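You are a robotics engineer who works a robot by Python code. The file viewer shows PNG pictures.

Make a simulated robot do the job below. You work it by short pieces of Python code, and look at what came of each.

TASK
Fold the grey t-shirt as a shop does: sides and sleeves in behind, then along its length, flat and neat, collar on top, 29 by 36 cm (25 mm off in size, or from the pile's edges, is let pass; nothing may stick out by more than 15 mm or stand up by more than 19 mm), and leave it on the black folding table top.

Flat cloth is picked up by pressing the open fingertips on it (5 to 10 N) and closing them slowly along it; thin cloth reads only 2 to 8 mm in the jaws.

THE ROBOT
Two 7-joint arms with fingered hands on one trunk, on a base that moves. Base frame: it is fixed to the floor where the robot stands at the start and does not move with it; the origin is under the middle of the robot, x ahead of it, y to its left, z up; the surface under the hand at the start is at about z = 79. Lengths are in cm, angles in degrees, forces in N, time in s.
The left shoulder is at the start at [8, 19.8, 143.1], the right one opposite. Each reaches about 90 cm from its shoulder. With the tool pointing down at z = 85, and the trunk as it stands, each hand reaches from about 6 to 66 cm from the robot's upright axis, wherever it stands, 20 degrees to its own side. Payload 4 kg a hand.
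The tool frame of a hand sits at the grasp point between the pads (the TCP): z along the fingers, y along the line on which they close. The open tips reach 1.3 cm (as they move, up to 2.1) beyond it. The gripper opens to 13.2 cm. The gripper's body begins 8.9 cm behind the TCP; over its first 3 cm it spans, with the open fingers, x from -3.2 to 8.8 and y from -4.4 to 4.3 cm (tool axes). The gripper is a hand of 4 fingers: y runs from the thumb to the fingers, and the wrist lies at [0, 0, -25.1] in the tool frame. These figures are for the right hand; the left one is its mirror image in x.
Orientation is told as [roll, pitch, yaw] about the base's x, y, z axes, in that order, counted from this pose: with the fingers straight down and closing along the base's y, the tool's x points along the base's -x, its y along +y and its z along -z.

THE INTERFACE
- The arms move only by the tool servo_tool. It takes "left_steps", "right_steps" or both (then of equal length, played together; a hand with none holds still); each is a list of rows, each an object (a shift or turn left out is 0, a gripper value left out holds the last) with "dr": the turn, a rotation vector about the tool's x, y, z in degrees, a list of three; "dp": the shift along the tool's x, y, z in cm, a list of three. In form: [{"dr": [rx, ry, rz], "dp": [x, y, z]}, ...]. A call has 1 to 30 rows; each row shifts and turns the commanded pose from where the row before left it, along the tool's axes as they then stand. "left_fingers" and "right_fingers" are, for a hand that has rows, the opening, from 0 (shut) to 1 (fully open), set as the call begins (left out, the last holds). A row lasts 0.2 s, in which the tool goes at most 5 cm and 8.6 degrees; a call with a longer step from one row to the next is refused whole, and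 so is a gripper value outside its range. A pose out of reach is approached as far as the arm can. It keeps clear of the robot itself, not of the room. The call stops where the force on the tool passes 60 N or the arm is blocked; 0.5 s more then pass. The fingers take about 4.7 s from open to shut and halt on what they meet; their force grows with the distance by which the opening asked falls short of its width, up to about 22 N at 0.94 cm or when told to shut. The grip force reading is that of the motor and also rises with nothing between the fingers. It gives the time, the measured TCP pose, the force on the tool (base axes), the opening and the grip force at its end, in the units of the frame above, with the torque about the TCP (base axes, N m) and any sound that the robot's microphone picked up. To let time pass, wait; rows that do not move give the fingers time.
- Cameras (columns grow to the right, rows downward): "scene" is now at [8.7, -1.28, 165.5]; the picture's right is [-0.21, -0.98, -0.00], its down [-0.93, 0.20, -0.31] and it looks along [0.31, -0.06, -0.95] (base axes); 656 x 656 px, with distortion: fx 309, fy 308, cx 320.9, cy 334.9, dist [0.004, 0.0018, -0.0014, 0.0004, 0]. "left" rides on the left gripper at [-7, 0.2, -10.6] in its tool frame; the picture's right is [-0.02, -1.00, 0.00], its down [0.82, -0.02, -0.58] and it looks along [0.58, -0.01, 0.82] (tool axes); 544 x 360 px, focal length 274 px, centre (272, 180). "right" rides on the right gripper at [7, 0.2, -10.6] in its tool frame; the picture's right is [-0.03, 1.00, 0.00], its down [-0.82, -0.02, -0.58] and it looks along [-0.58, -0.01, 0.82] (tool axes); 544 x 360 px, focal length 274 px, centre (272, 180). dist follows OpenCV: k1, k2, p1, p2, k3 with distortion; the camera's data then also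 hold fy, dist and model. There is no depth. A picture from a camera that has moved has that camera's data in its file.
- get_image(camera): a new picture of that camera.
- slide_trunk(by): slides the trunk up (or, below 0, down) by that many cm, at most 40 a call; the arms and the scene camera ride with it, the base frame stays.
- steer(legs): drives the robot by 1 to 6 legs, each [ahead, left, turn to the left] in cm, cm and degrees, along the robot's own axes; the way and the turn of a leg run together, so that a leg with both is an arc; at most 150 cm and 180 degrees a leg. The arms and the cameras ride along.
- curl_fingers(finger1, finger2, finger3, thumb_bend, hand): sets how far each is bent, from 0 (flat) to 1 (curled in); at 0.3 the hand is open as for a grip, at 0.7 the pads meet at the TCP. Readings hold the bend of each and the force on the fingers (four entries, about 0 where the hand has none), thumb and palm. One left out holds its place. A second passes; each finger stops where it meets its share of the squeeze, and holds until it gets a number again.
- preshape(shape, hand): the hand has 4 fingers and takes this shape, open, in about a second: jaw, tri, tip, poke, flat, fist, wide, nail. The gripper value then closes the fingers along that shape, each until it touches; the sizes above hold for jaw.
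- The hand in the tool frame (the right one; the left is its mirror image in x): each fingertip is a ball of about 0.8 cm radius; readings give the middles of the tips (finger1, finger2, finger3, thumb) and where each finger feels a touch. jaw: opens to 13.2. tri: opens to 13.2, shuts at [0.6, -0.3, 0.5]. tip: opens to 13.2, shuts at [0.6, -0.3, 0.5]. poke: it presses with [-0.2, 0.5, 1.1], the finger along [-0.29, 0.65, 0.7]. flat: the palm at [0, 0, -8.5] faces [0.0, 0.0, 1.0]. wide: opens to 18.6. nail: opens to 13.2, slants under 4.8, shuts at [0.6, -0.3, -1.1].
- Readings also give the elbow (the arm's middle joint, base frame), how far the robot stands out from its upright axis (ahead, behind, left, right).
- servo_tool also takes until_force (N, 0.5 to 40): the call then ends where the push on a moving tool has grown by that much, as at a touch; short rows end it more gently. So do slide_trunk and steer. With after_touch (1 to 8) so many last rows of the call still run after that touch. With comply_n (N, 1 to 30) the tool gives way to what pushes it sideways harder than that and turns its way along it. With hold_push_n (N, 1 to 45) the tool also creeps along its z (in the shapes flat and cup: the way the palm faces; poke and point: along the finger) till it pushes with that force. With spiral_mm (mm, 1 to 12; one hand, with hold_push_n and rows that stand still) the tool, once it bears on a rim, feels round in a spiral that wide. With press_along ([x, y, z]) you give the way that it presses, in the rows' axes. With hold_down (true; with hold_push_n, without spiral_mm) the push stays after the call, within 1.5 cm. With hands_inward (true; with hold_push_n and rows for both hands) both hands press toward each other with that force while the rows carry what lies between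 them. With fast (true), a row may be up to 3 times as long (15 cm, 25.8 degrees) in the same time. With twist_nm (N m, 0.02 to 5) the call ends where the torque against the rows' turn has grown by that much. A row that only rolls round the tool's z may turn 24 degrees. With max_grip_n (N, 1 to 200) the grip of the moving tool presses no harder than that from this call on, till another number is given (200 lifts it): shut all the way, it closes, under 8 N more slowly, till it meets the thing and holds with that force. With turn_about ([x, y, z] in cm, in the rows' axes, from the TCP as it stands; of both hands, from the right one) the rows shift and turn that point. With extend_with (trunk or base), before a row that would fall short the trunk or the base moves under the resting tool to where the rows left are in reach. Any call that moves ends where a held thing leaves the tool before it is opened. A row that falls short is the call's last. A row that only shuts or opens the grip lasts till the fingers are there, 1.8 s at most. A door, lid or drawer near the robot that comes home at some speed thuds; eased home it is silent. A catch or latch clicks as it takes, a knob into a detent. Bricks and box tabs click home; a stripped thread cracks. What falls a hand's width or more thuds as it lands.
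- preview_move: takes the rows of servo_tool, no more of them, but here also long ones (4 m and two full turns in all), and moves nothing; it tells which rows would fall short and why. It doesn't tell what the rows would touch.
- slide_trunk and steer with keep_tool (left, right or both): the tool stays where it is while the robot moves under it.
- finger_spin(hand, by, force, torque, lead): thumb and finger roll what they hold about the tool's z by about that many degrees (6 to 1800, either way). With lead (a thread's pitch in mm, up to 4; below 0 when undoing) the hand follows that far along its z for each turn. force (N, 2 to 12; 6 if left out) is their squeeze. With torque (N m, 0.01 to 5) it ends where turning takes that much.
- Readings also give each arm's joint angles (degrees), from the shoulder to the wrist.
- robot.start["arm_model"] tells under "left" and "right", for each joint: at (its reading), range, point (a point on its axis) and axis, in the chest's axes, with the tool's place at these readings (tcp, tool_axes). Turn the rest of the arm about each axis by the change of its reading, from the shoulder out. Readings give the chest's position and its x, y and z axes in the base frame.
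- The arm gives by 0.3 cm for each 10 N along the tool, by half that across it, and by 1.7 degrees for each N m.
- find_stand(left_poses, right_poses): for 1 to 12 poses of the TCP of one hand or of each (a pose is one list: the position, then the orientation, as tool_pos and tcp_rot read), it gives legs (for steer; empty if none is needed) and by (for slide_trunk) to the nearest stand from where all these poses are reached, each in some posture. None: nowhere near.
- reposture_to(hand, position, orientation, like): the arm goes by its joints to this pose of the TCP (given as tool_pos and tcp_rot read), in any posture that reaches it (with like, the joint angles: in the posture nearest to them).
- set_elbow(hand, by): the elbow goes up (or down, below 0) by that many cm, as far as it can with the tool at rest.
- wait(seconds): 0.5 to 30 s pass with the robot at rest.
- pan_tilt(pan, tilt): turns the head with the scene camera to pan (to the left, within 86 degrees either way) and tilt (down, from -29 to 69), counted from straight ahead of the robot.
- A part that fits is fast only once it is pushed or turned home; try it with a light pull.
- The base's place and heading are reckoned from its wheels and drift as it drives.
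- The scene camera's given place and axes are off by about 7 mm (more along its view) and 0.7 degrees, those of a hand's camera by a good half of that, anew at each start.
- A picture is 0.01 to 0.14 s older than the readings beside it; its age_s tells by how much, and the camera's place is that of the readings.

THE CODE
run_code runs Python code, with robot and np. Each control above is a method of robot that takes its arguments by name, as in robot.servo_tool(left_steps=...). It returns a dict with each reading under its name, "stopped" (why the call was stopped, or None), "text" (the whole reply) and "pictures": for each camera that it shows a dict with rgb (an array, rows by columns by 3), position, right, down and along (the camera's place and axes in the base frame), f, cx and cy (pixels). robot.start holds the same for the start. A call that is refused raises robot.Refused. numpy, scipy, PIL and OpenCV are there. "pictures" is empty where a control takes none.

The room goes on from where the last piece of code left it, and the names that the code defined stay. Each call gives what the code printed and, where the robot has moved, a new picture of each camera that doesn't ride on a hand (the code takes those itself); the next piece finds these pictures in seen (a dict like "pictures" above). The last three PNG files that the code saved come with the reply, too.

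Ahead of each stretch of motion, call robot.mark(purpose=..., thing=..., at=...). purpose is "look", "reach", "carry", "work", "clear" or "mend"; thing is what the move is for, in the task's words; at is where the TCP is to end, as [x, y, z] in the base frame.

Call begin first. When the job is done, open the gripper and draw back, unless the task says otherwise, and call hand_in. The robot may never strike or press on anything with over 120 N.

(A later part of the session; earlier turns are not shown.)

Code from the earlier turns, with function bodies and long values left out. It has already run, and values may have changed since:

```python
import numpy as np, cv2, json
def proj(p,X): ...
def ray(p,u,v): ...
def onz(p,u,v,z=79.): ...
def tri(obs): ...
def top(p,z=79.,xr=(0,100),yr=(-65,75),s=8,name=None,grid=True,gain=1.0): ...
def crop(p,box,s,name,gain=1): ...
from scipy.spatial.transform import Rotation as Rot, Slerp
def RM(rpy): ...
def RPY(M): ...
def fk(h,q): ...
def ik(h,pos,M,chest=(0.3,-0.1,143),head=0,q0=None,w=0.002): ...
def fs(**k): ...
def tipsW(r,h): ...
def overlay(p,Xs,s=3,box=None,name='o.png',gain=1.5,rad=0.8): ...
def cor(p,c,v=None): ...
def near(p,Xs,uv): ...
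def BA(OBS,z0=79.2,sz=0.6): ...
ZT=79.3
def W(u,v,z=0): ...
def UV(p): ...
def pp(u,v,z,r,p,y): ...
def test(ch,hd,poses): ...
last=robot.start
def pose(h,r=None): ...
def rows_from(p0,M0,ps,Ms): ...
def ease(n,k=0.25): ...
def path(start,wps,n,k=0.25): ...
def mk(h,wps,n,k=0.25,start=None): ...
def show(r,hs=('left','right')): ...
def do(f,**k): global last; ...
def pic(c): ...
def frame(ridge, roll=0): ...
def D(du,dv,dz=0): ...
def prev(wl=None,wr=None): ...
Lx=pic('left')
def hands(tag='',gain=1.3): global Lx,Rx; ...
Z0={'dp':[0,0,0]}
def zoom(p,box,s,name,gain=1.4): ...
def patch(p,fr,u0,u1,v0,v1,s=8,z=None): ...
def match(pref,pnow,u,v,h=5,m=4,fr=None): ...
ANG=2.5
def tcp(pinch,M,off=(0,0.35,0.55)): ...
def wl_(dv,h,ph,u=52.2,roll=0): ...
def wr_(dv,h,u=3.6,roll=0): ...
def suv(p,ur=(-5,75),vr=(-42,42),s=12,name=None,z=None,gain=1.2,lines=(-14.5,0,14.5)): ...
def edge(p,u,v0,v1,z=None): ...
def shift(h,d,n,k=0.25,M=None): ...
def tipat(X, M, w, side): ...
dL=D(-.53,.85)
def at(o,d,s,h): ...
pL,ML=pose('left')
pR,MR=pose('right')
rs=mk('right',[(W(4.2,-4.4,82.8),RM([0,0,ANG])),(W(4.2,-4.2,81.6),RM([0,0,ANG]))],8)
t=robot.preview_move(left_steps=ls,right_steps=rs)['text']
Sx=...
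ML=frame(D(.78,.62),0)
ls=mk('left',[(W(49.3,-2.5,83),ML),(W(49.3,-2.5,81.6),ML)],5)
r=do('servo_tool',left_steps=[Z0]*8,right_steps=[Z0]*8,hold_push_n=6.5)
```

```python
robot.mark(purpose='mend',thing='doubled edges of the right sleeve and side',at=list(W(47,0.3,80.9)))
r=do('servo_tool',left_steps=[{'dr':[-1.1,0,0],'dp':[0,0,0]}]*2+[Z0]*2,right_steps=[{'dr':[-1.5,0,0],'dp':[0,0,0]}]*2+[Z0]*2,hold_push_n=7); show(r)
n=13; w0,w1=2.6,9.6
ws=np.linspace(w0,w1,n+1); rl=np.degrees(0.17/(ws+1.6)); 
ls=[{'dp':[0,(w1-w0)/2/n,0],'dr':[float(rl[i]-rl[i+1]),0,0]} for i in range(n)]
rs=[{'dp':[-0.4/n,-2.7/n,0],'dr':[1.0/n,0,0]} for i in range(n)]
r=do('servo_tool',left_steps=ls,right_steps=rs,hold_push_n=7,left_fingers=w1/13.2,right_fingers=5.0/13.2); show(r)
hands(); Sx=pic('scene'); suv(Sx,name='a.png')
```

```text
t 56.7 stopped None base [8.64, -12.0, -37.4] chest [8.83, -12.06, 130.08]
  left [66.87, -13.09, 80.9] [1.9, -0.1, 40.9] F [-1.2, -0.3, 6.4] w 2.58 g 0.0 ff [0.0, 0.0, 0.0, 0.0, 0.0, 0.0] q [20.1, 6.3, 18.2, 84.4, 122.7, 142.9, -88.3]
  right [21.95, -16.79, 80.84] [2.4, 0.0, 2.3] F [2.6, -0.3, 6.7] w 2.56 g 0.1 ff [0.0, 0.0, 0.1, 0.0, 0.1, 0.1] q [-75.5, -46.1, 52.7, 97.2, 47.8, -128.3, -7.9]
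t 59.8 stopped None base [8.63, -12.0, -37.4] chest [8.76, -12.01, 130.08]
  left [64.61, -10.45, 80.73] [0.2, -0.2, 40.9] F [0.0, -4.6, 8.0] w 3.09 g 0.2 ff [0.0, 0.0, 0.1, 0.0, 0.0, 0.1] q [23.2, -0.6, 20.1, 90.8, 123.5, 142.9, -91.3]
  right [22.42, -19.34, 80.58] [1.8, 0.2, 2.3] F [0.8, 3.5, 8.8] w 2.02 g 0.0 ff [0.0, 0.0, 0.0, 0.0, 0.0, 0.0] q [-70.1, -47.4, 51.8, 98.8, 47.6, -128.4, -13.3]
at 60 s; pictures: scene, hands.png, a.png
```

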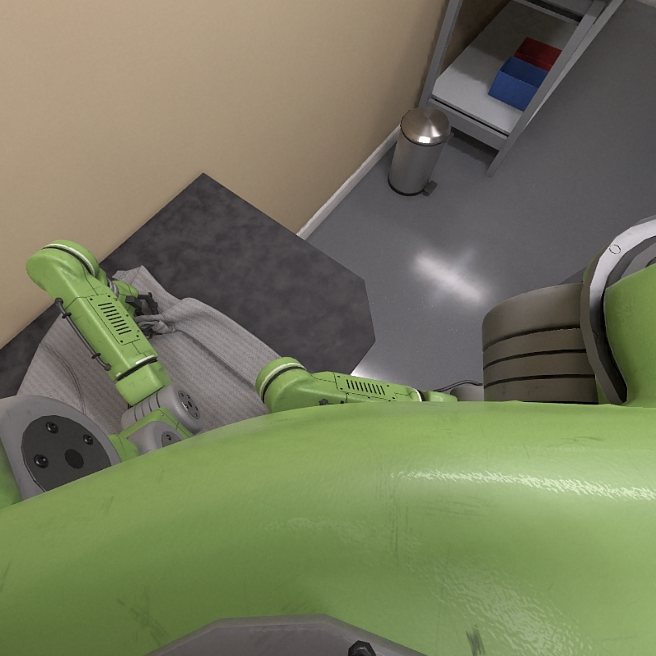

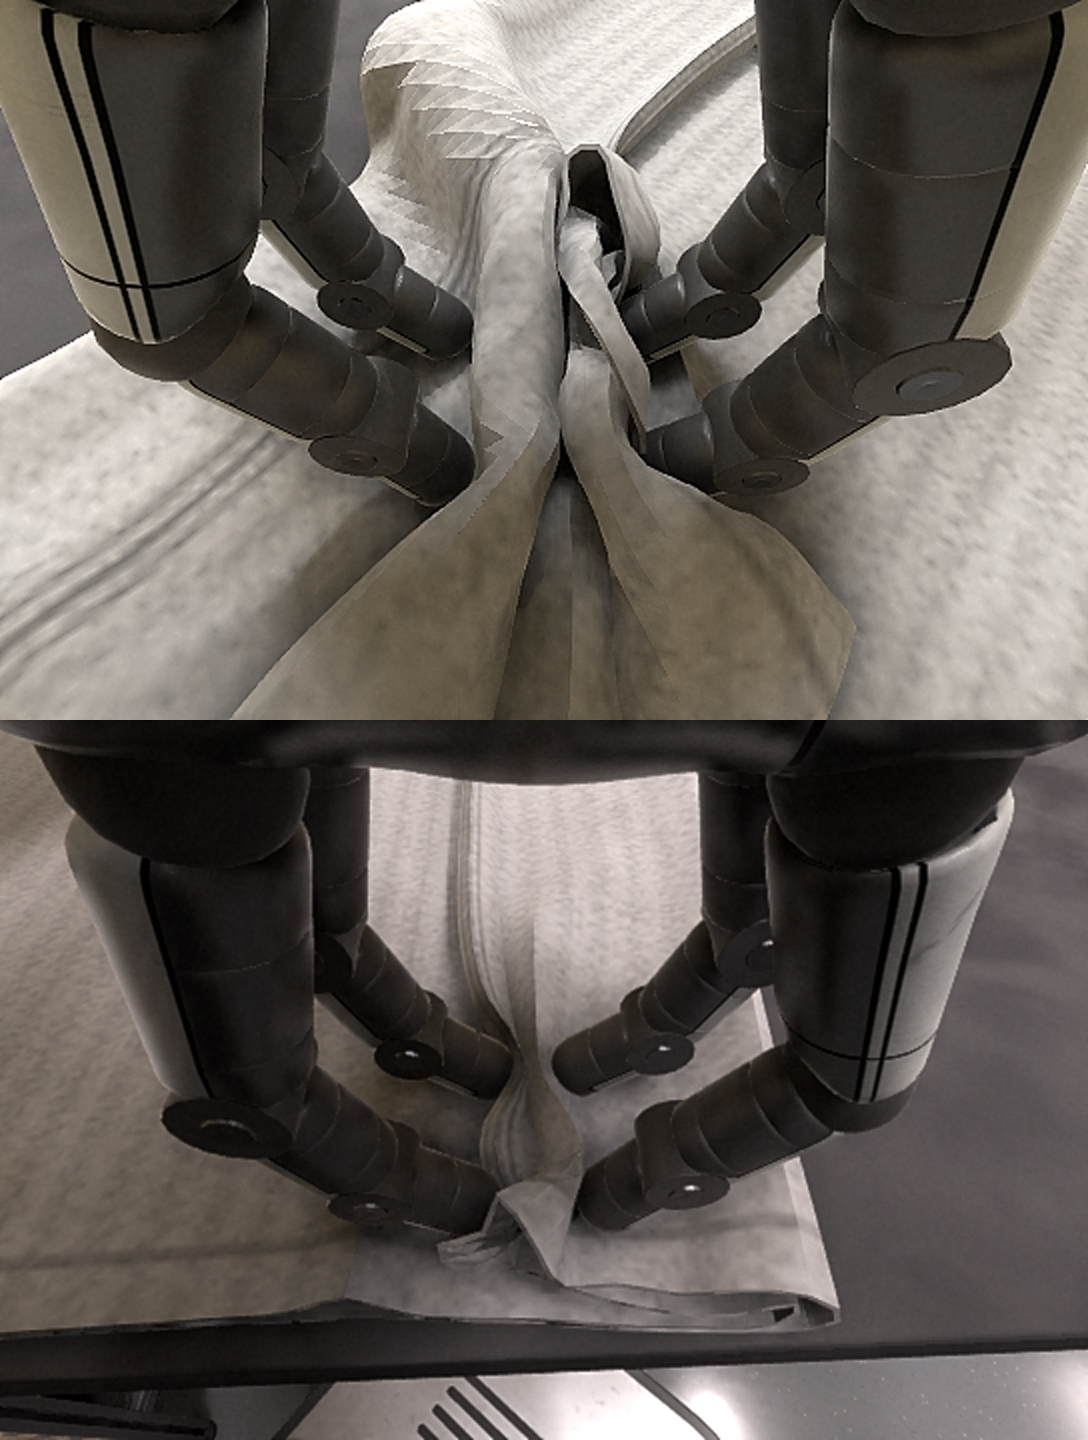

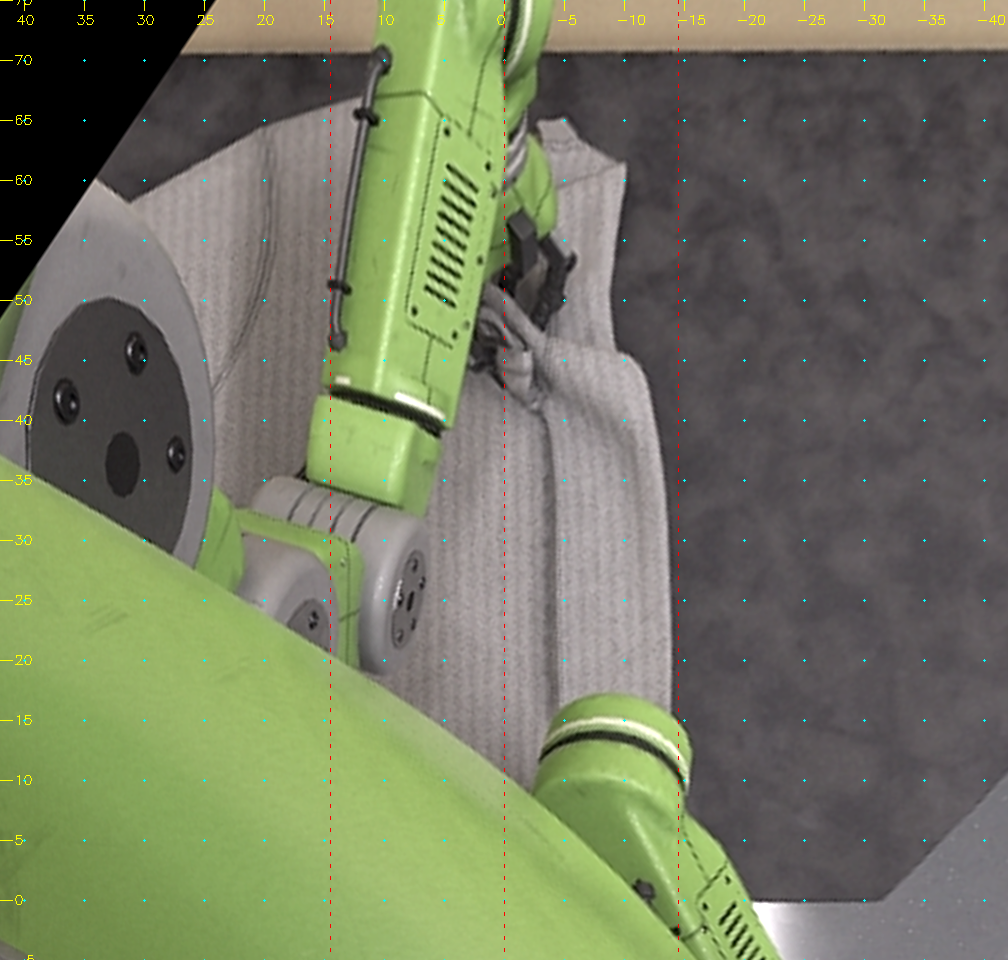

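```python
print(last['text'])
r=robot.get_image(camera='left'); print(r['text'])
hands()
```

```text
time: 59.8
left_tool_pos: [64.61, -10.45, 80.73]
left_tcp_rot: [0.2, -0.2, 40.9]
left_force: [0.0, -4.6, 8.0]
left_torque: [0.24, -0.32, -0.04]
left_gripper_width: 3.09
left_grip_force: 0.2
left_shape: jaw
left_bend: [0.61, 0.62, 0.59, 0.61]
left_finger forces: [0.0, 0.0, 0.1, 0.0, 0.0, 0.1]
left_fingertips: [[-1.8, 2.35, 0.46], [1.72, 2.16, 0.57], [1.71, -2.59, 0.54], [-1.78, -2.22, 0.53]]
left_joint angles: [23.2, -0.6, 20.1, 90.8, 123.5, 142.9, -91.3]
left_elbow: [35.6, -3.3, 98.7]
right_tool_pos: [22.42, -19.34, 80.58]
right_tcp_rot: [1.8, 0.2, 2.3]
right_force: [0.8, 3.5, 8.8]
right_torque: [-0.31, 0.33, 0.06]
right_gripper_width: 2.02
right_grip_force: 0.0
right_shape: jaw
right_bend: [0.65, 0.67, 0.69, 0.63]
right_finger forces: [0.0, 0.0, 0.0, 0.0, 0.0, 0.0]
right_fingertips: [[1.78, 1.63, 0.35], [-1.8, 1.27, 0.51], [-1.78, -1.24, 0.27], [1.89, -1.54, 0.38]]
right_joint angles: [-70.1, -47.4, 51.8, 98.8, 47.6, -128.4, -13.3]
right_elbow: [-3.2, -36.6, 102.3]
left joints allow a turn about the tool's z of: [90.0, -260.0]
right joints allow a turn about the tool's z of: [190.0, -170.0]
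trunk travel left (down, up): [-71.0, 13.0]
robot x, y, heading: [8.63, -12.0, -37.4]
stands out: [50.0, 28.0, 45.0, 40.0]
chest position: [8.76, -12.01, 130.08]
chest axes: [[0.7947, -0.607, -0.0001], [0.607, 0.7947, 0.0], [0.0001, 0.0, 1.0]]
head pan, tilt: [-12.0, 71.7]
taken
at 60 s; pictures: hands.png
```

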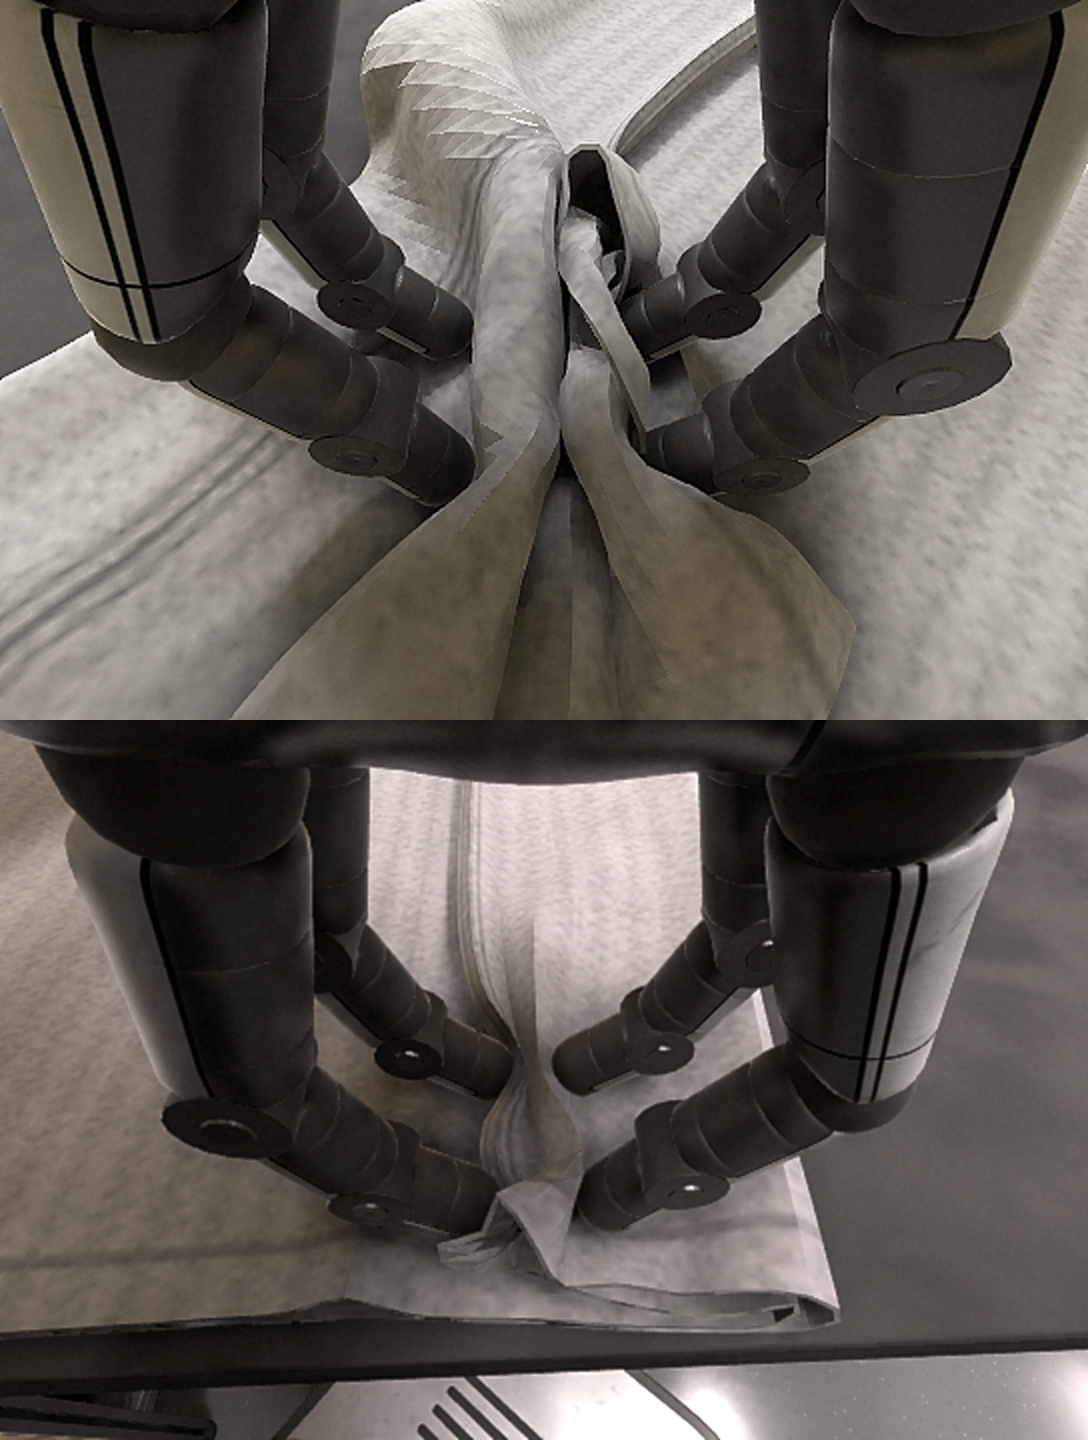

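```python
robot.mark(purpose='mend',thing='bunched right sleeve of the grey t-shirt',at=list(pose('left')[0]+[0,0,7]))
pL,ML=pose('left'); pR,MR=pose('right')
ls=mk('left',[(pL+[0,0,2.5],ML),(pL+D(3,-2)+[0,0,7.5],Rot.from_rotvec(D(0,-1)*np.radians(12)).as_matrix()@ML)],10)
rs=mk('right',[(pR+[0,0,3.2],RM([0,0,ANG]))],10)
r=do('servo_tool',left_steps=ls,right_steps=rs); show(r)
hands(); Sx=pic('scene'); suv(Sx,name='a.png')
```

```text
t 62.4 stopped None base [8.64, -12.0, -37.4] chest [8.89, -12.04, 130.07]
  left [67.64, -12.33, 87.8] [-6.8, -9.4, 41.6] F [-0.9, 0.7, 0.0] w 9.47 g 0.1 ff [0.0, 0.1, 0.0, 0.0, 0.1, 0.0] q [19.2, -2.3, 26.2, 98.0, 117.6, 144.5, -90.4]
  right [22.45, -19.43, 83.56] [-0.2, -0.4, 2.4] F [1.3, 0.6, 0.7] w 5.02 g 0.0 ff [0.0, 0.0, 0.0, 0.0, 0.0, 0.0] q [-72.2, -50.5, 58.6, 98.9, 50.5, -135.8, -6.8]
at 62 s; pictures: scene, hands.png, a.png
```

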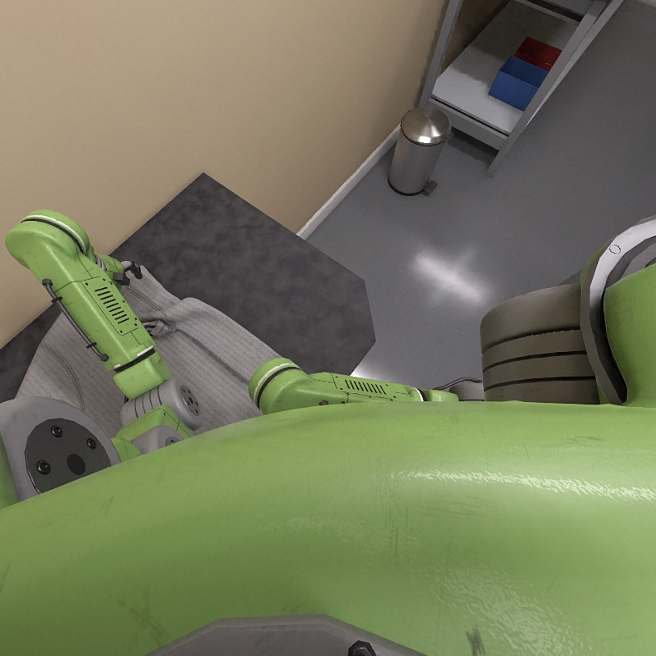

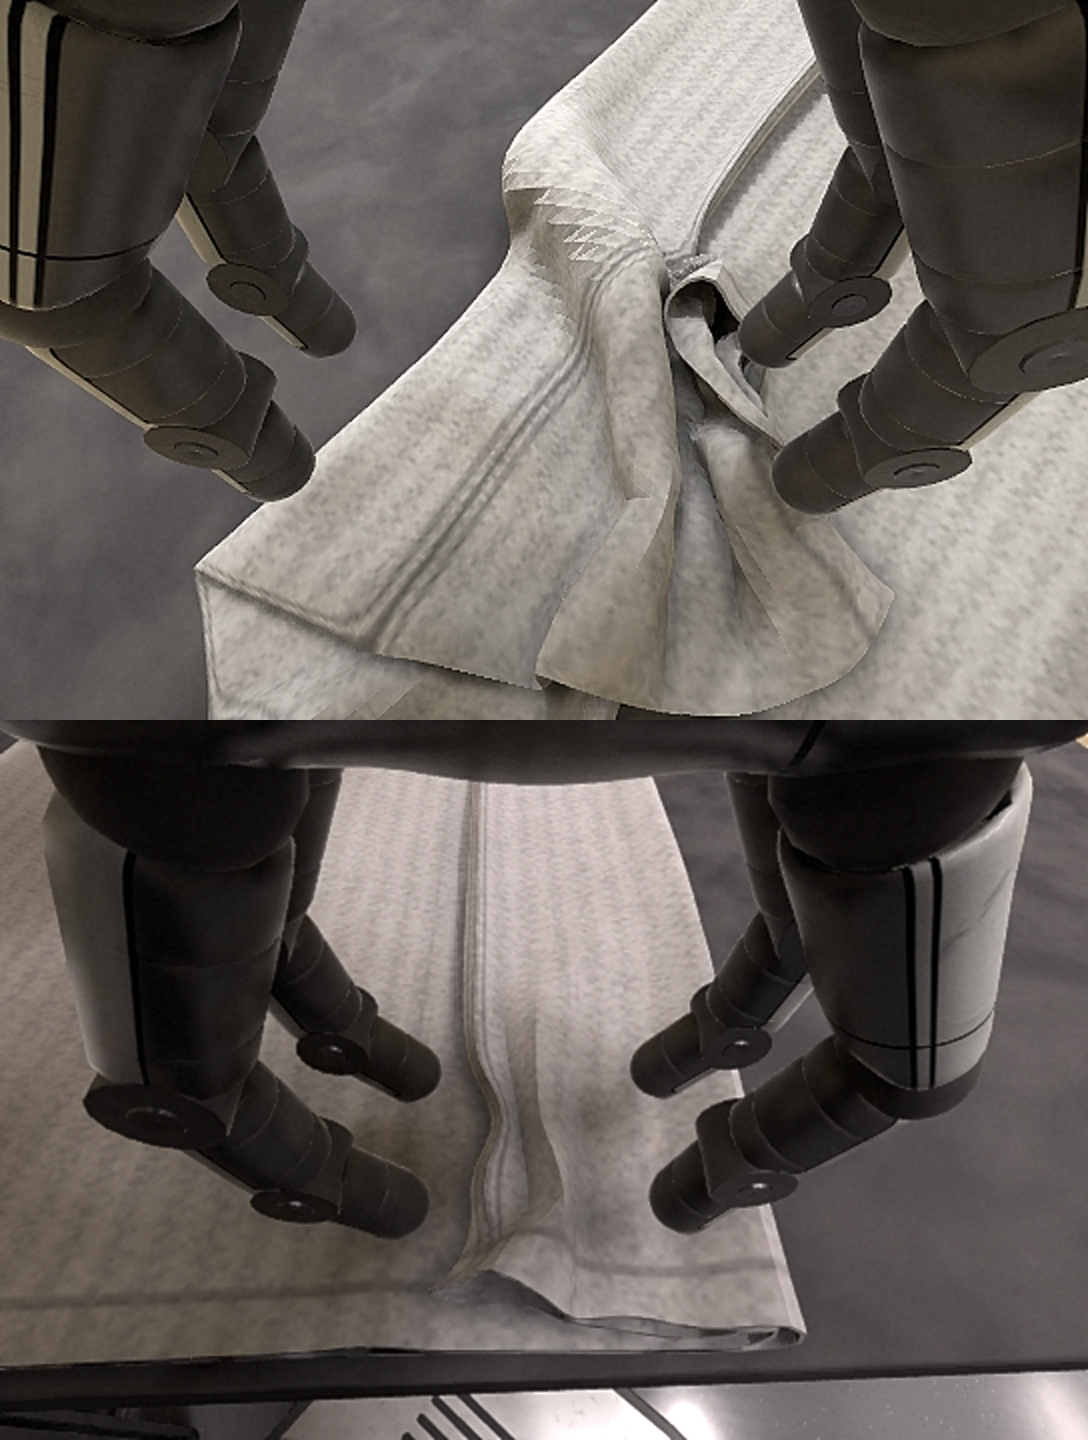

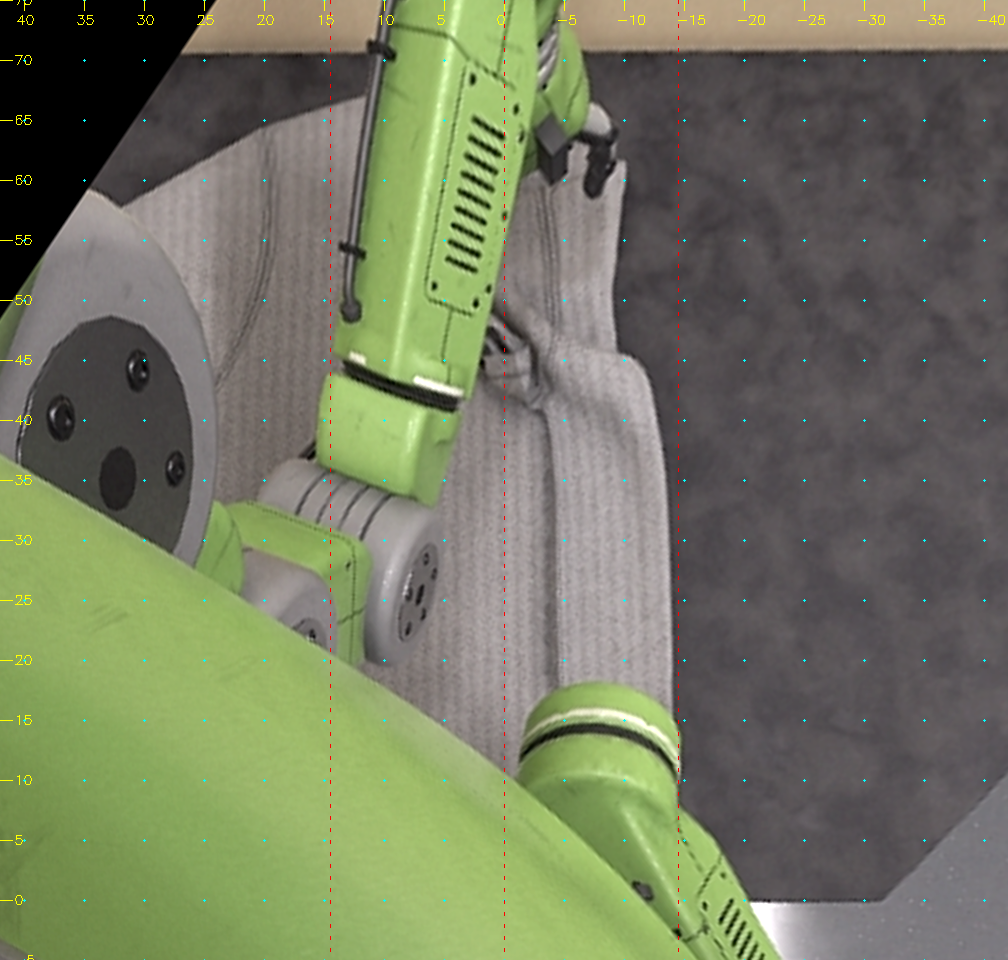

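```python
suv(Rx,(-4,20),(-18,6),35,name='c.png',gain=1.4,z=ZT+0.4)
suv(Lx,(32,66),(-18,16),28,name='b.png',gain=1.2,z=ZT+0.4)
```

```text
at 62 s; pictures: c.png, b.png
```

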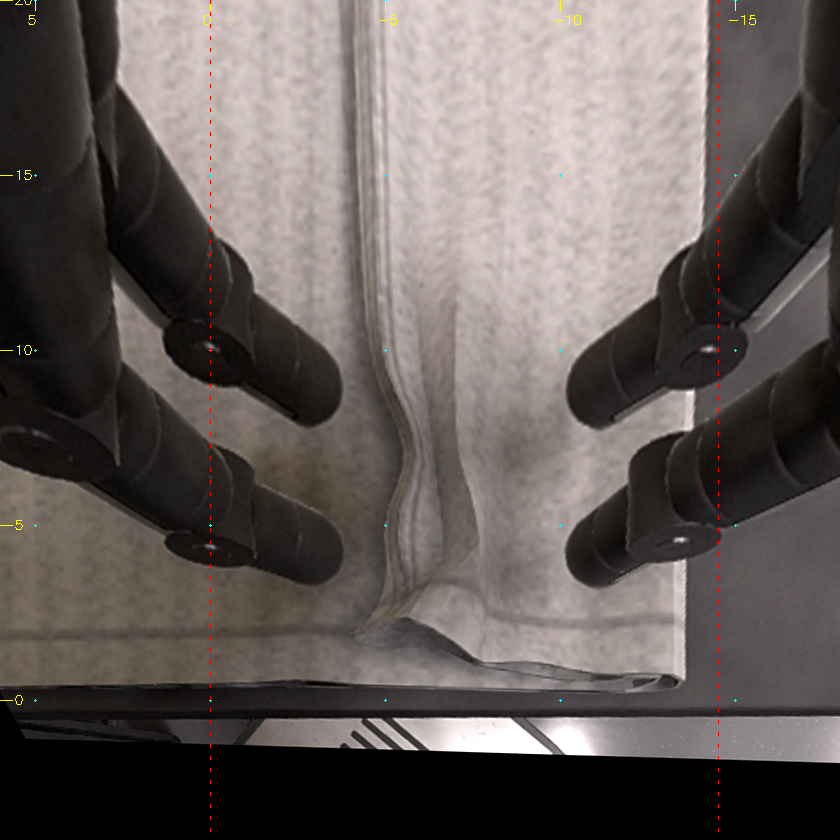

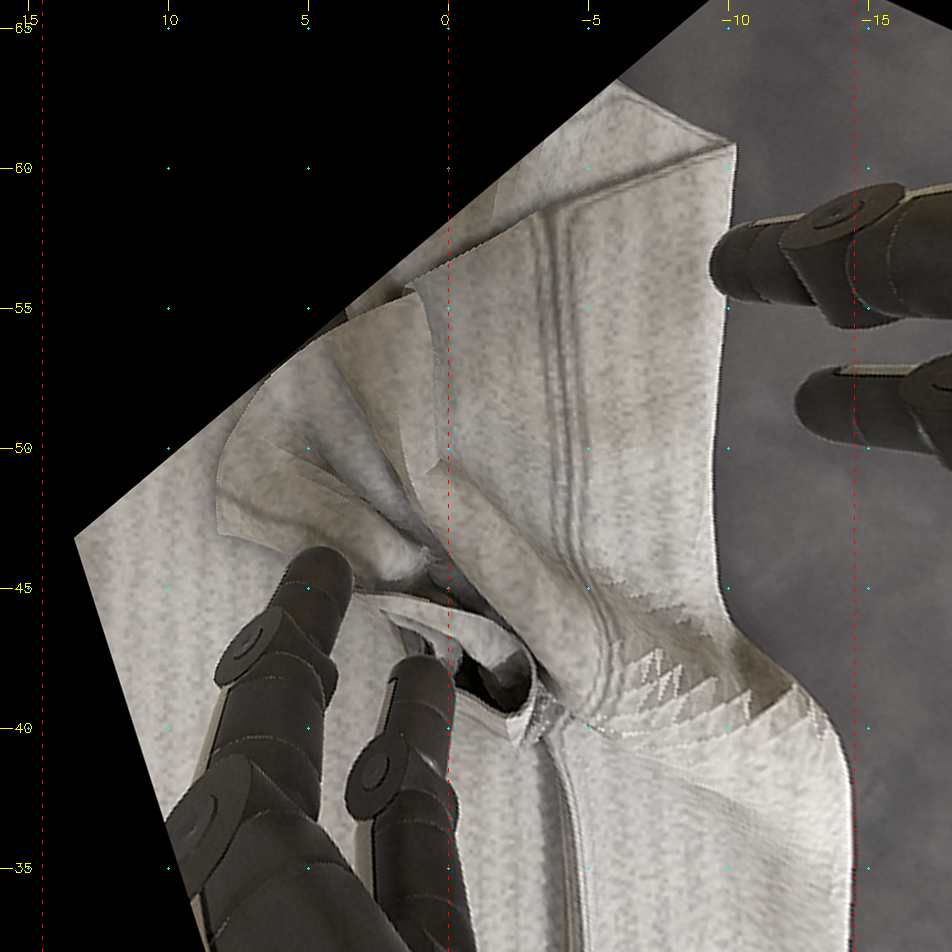

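```python
def tcp_for(X,M,off): return X-M@np.array(off,float)
ML=RM([0,-20,ANG]); offL=[1.8,0,0.5]
robot.mark(purpose='mend',thing='right shoulder of the grey t-shirt',at=list(tcp_for(W(62.5,-10.6,80.3),ML,offL)))
ls=mk('left',[(tcp_for(W(56.3,-6.5,84),ML,offL),ML),(tcp_for(W(56.5,-7,80.8),ML,offL),ML)],16)
rs=mk('right',[(W(4.5,-10.6,83),RM([0,0,ANG])),(W(4.5,-10.8,81.3),RM([0,0,ANG]))],16)
print(robot.preview_move(left_steps=ls+mk('left',[(tcp_for(W(62.5,-10.6,80.3),ML,offL),ML)],5,start=(tcp_for(W(56.5,-7,80.8),ML,offL),ML)))['text'])
r=do('servo_tool',left_steps=ls,right_steps=rs,left_fingers=1.5/13.2,right_fingers=1.5/13.2); show(r)
r=do('servo_tool',left_steps=[Z0]*6,right_steps=[Z0]*6,hold_push_n=6); show(r)
hands()
```

```text
every row is in reach
left fingertips at the last pose, as now bent (base frame): [[83.6, -14.9, 81.4], [80.2, -15.1, 80.3], [80.7, -26.1, 80.3], [84.0, -26.0, 81.5]]
t 65.9 stopped None base [8.64, -12.0, -37.4] chest [8.91, -12.07, 130.07]
  left [75.77, -17.14, 81.87] [0.0, -20.2, 2.5] F [0.3, 0.5, 2.3] w 1.49 g 0.1 ff [0.0, 0.1, 0.0, 0.0, 0.0, 0.0] q [15.1, 9.6, 14.3, 83.9, 136.9, 108.4, -101.2]
  right [22.37, -23.33, 81.34] [0.0, 0.4, 2.7] F [1.1, -0.1, 0.6] w 1.55 g 0.0 ff [0.0, 0.0, 0.0, 0.1, 0.1, 0.1] q [-63.1, -51.1, 52.3, 102.3, 47.7, -130.9, -19.3]
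t 67.4 stopped None base [8.64, -12.0, -37.4] chest [8.87, -12.04, 130.08]
  left [75.9, -17.16, 81.47] [-0.1, -20.2, 2.6] F [-2.4, -1.4, 4.6] w 1.49 g 0.0 ff [0.0, 0.0, 0.0, 0.0, 0.1, 0.1] q [15.2, 10.0, 13.8, 83.2, 137.6, 107.3, -100.6]
  right [22.4, -23.32, 80.81] [0.0, 0.3, 2.7] F [3.1, 1.0, 4.7] w 1.45 g 0.1 ff [0.0, 0.0, 0.0, 0.0, 0.0, 0.0] q [-63.0, -50.5, 51.3, 102.1, 46.8, -129.6, -20.3]
at 68 s; pictures: scene, hands.png
```

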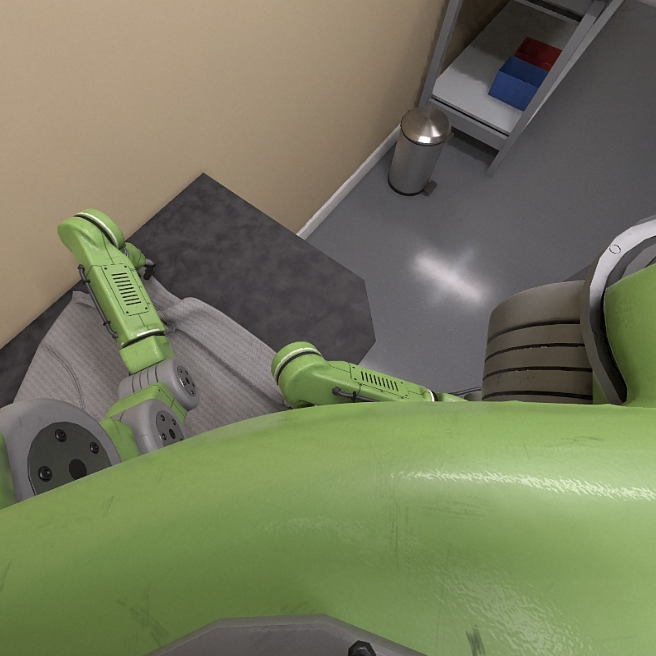

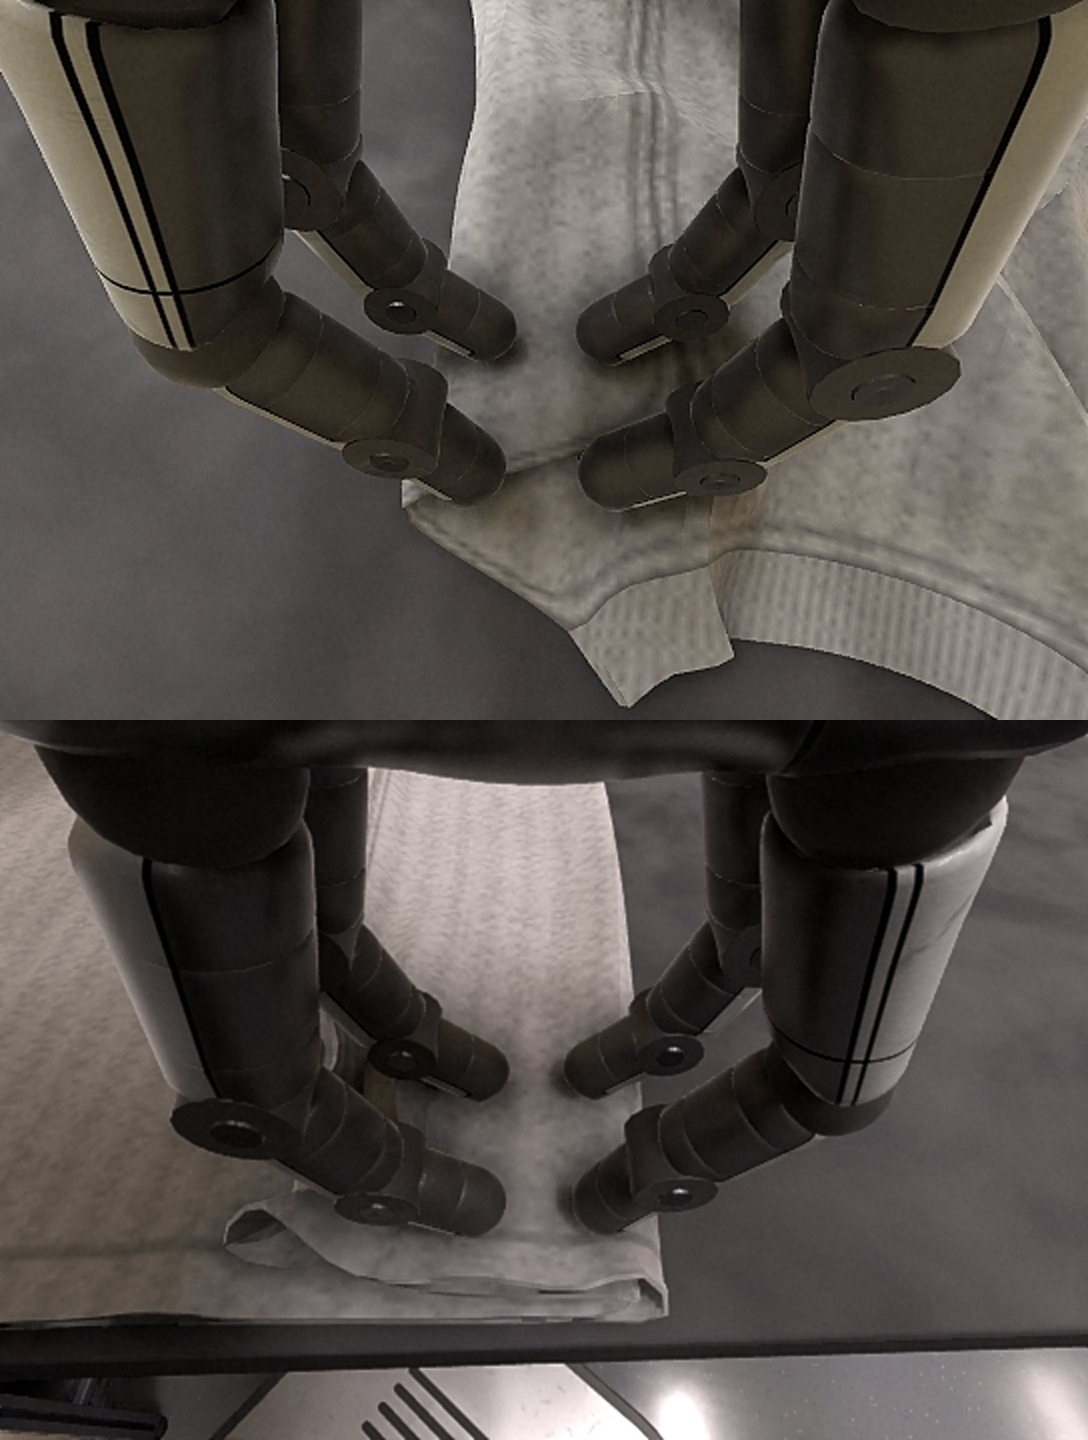

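```python
ls=shift('left',D(6.2,-3.9),14); rs=shift('right',D(0,-1.2),14)
r=do('servo_tool',left_steps=ls,right_steps=rs,hold_push_n=5); show(r)
hands(); Sx=pic('scene'); suv(Sx,name='a.png')
print([(u,edge(Sx,u,-18,-9)) for u in range(18,68,6)])
```

```text
t 70.9 stopped None base [8.63, -12.0, -37.4] chest [8.85, -12.06, 130.08]
  left [82.25, -20.8, 81.48] [-0.1, -20.2, 2.5] F [-2.5, 1.0, 0.9] w 1.53 g 0.0 ff [0.0, 0.0, 0.0, 0.0, 0.0, 0.0] q [14.1, 26.1, 8.4, 65.9, 141.2, 98.6, -94.6]
  right [22.46, -24.56, 80.7] [0.0, 0.3, 2.7] F [1.2, -0.7, 3.2] w 1.05 g 1.2 ff [0.0, 0.0, 0.0, 0.0, 0.0, 0.0] q [-59.9, -50.9, 50.6, 103.0, 46.5, -129.2, -23.6]
[(18, -14.95), (24, -14.9), (30, -14.8), (36, -14.6), (42, -14.2), (48, -13.85), (54, -13.6), (60, -13.55), (66, -11.2)]
at 71 s; pictures: scene, hands.png, a.png
```

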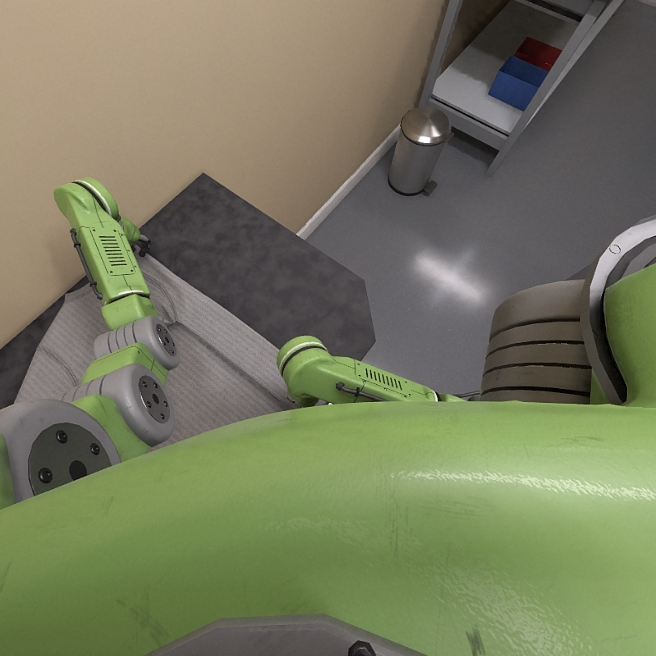

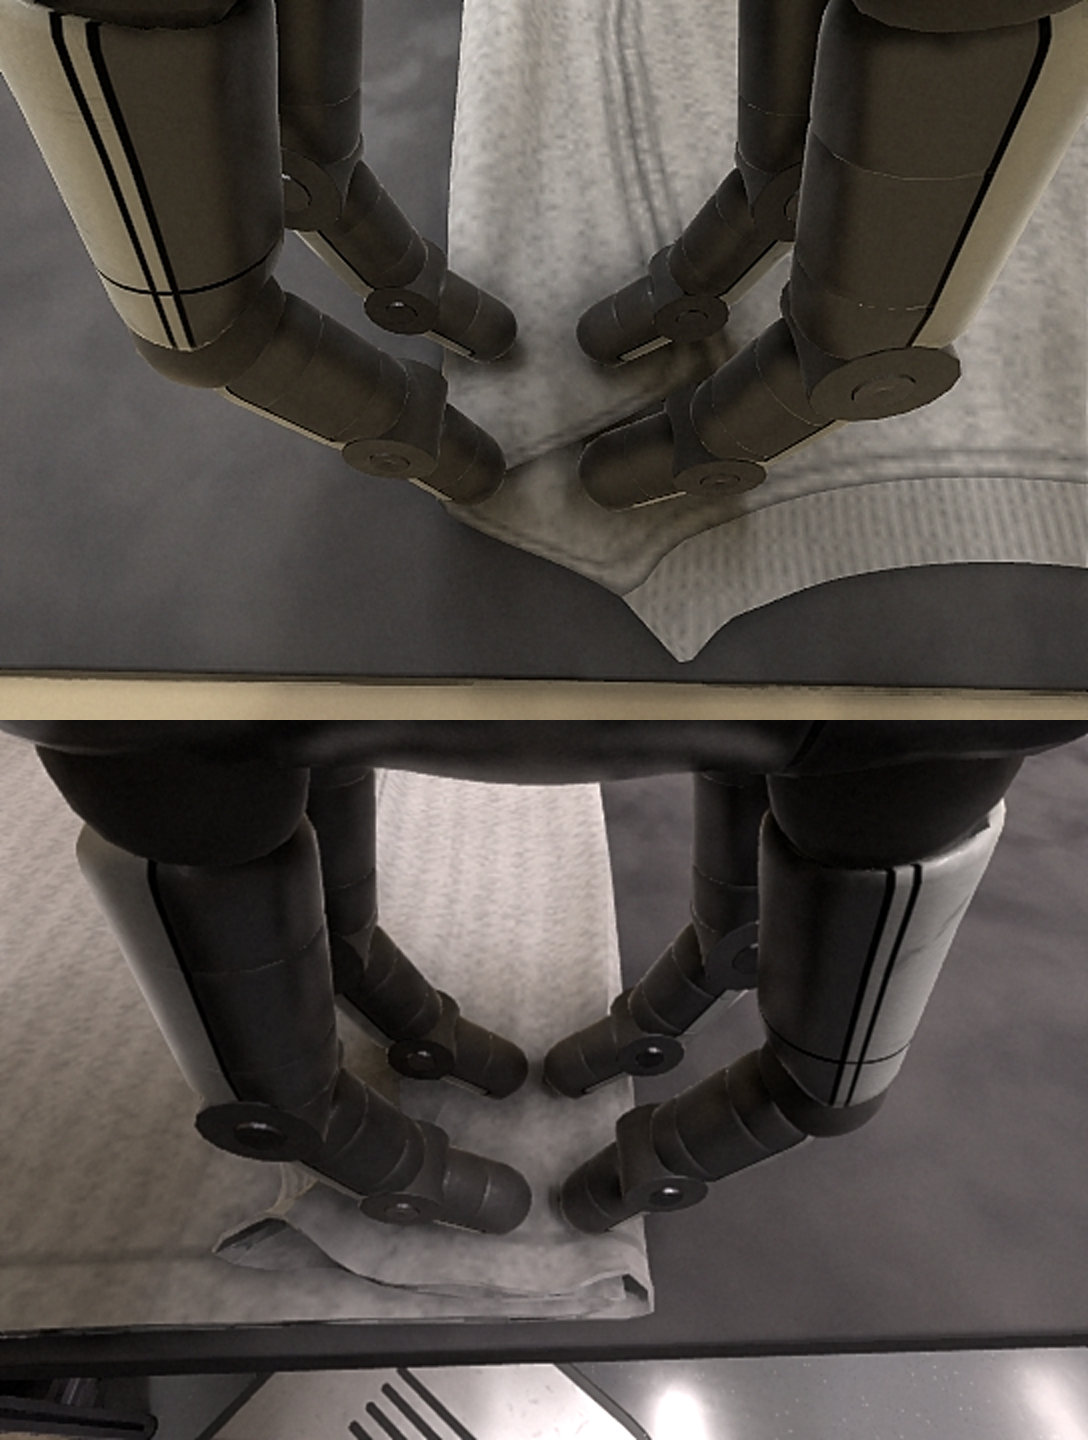

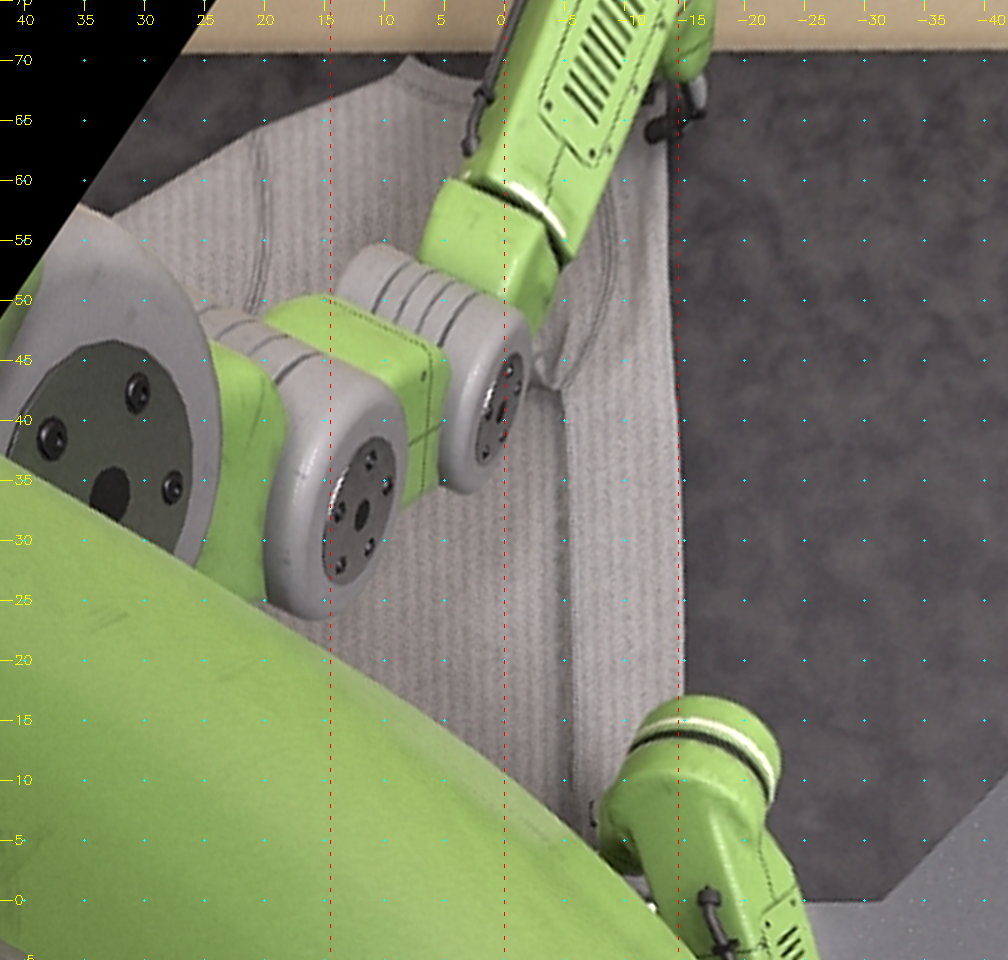

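```python
pL,ML=pose('left'); pR,MR=pose('right')
robot.mark(purpose='mend',thing='right sleeve of the grey t-shirt',at=list(W(52,2,90)))
ls=mk('left',[(pL+[-0.3,0,3],ML),(W(53,2,90),RM([0,-18,ANG+20]))],15)
rs=mk('right',[(pR+[0,0,2.5],MR),(W(4.5,-8,85),RM([0,0,ANG]))],15)
r=do('servo_tool',left_steps=ls,right_steps=rs,left_fingers=8/13.2,right_fingers=5/13.2); show(r)
hands(); Sx=pic('scene'); suv(Sx,name='a.png'); suv(Lx,(34,66),(-16,16),28,name='b.png',gain=1.2,z=ZT+0.5)
```

```text
t 74.7 stopped None base [8.64, -12.0, -37.4] chest [8.88, -12.04, 130.07]
  left [70.4, -8.45, 89.9] [-0.1, -18.1, 22.3] F [0.5, -0.7, -0.6] w 7.9 g 0.0 ff [0.0, 0.0, 0.0, 0.0, 0.0, 0.0] q [21.6, -4.2, 32.2, 95.1, 115.5, 138.6, -109.9]
  right [22.33, -20.6, 84.96] [0.2, 0.0, 2.6] F [0.1, -1.2, -2.3] w 5.0 g 0.0 ff [0.0, 0.0, 0.0, 0.0, 0.0, 0.1] q [-69.2, -54.2, 62.6, 99.5, 52.5, -137.8, -8.4]
at 75 s; pictures: scene, hands.png, a.png, b.png
```

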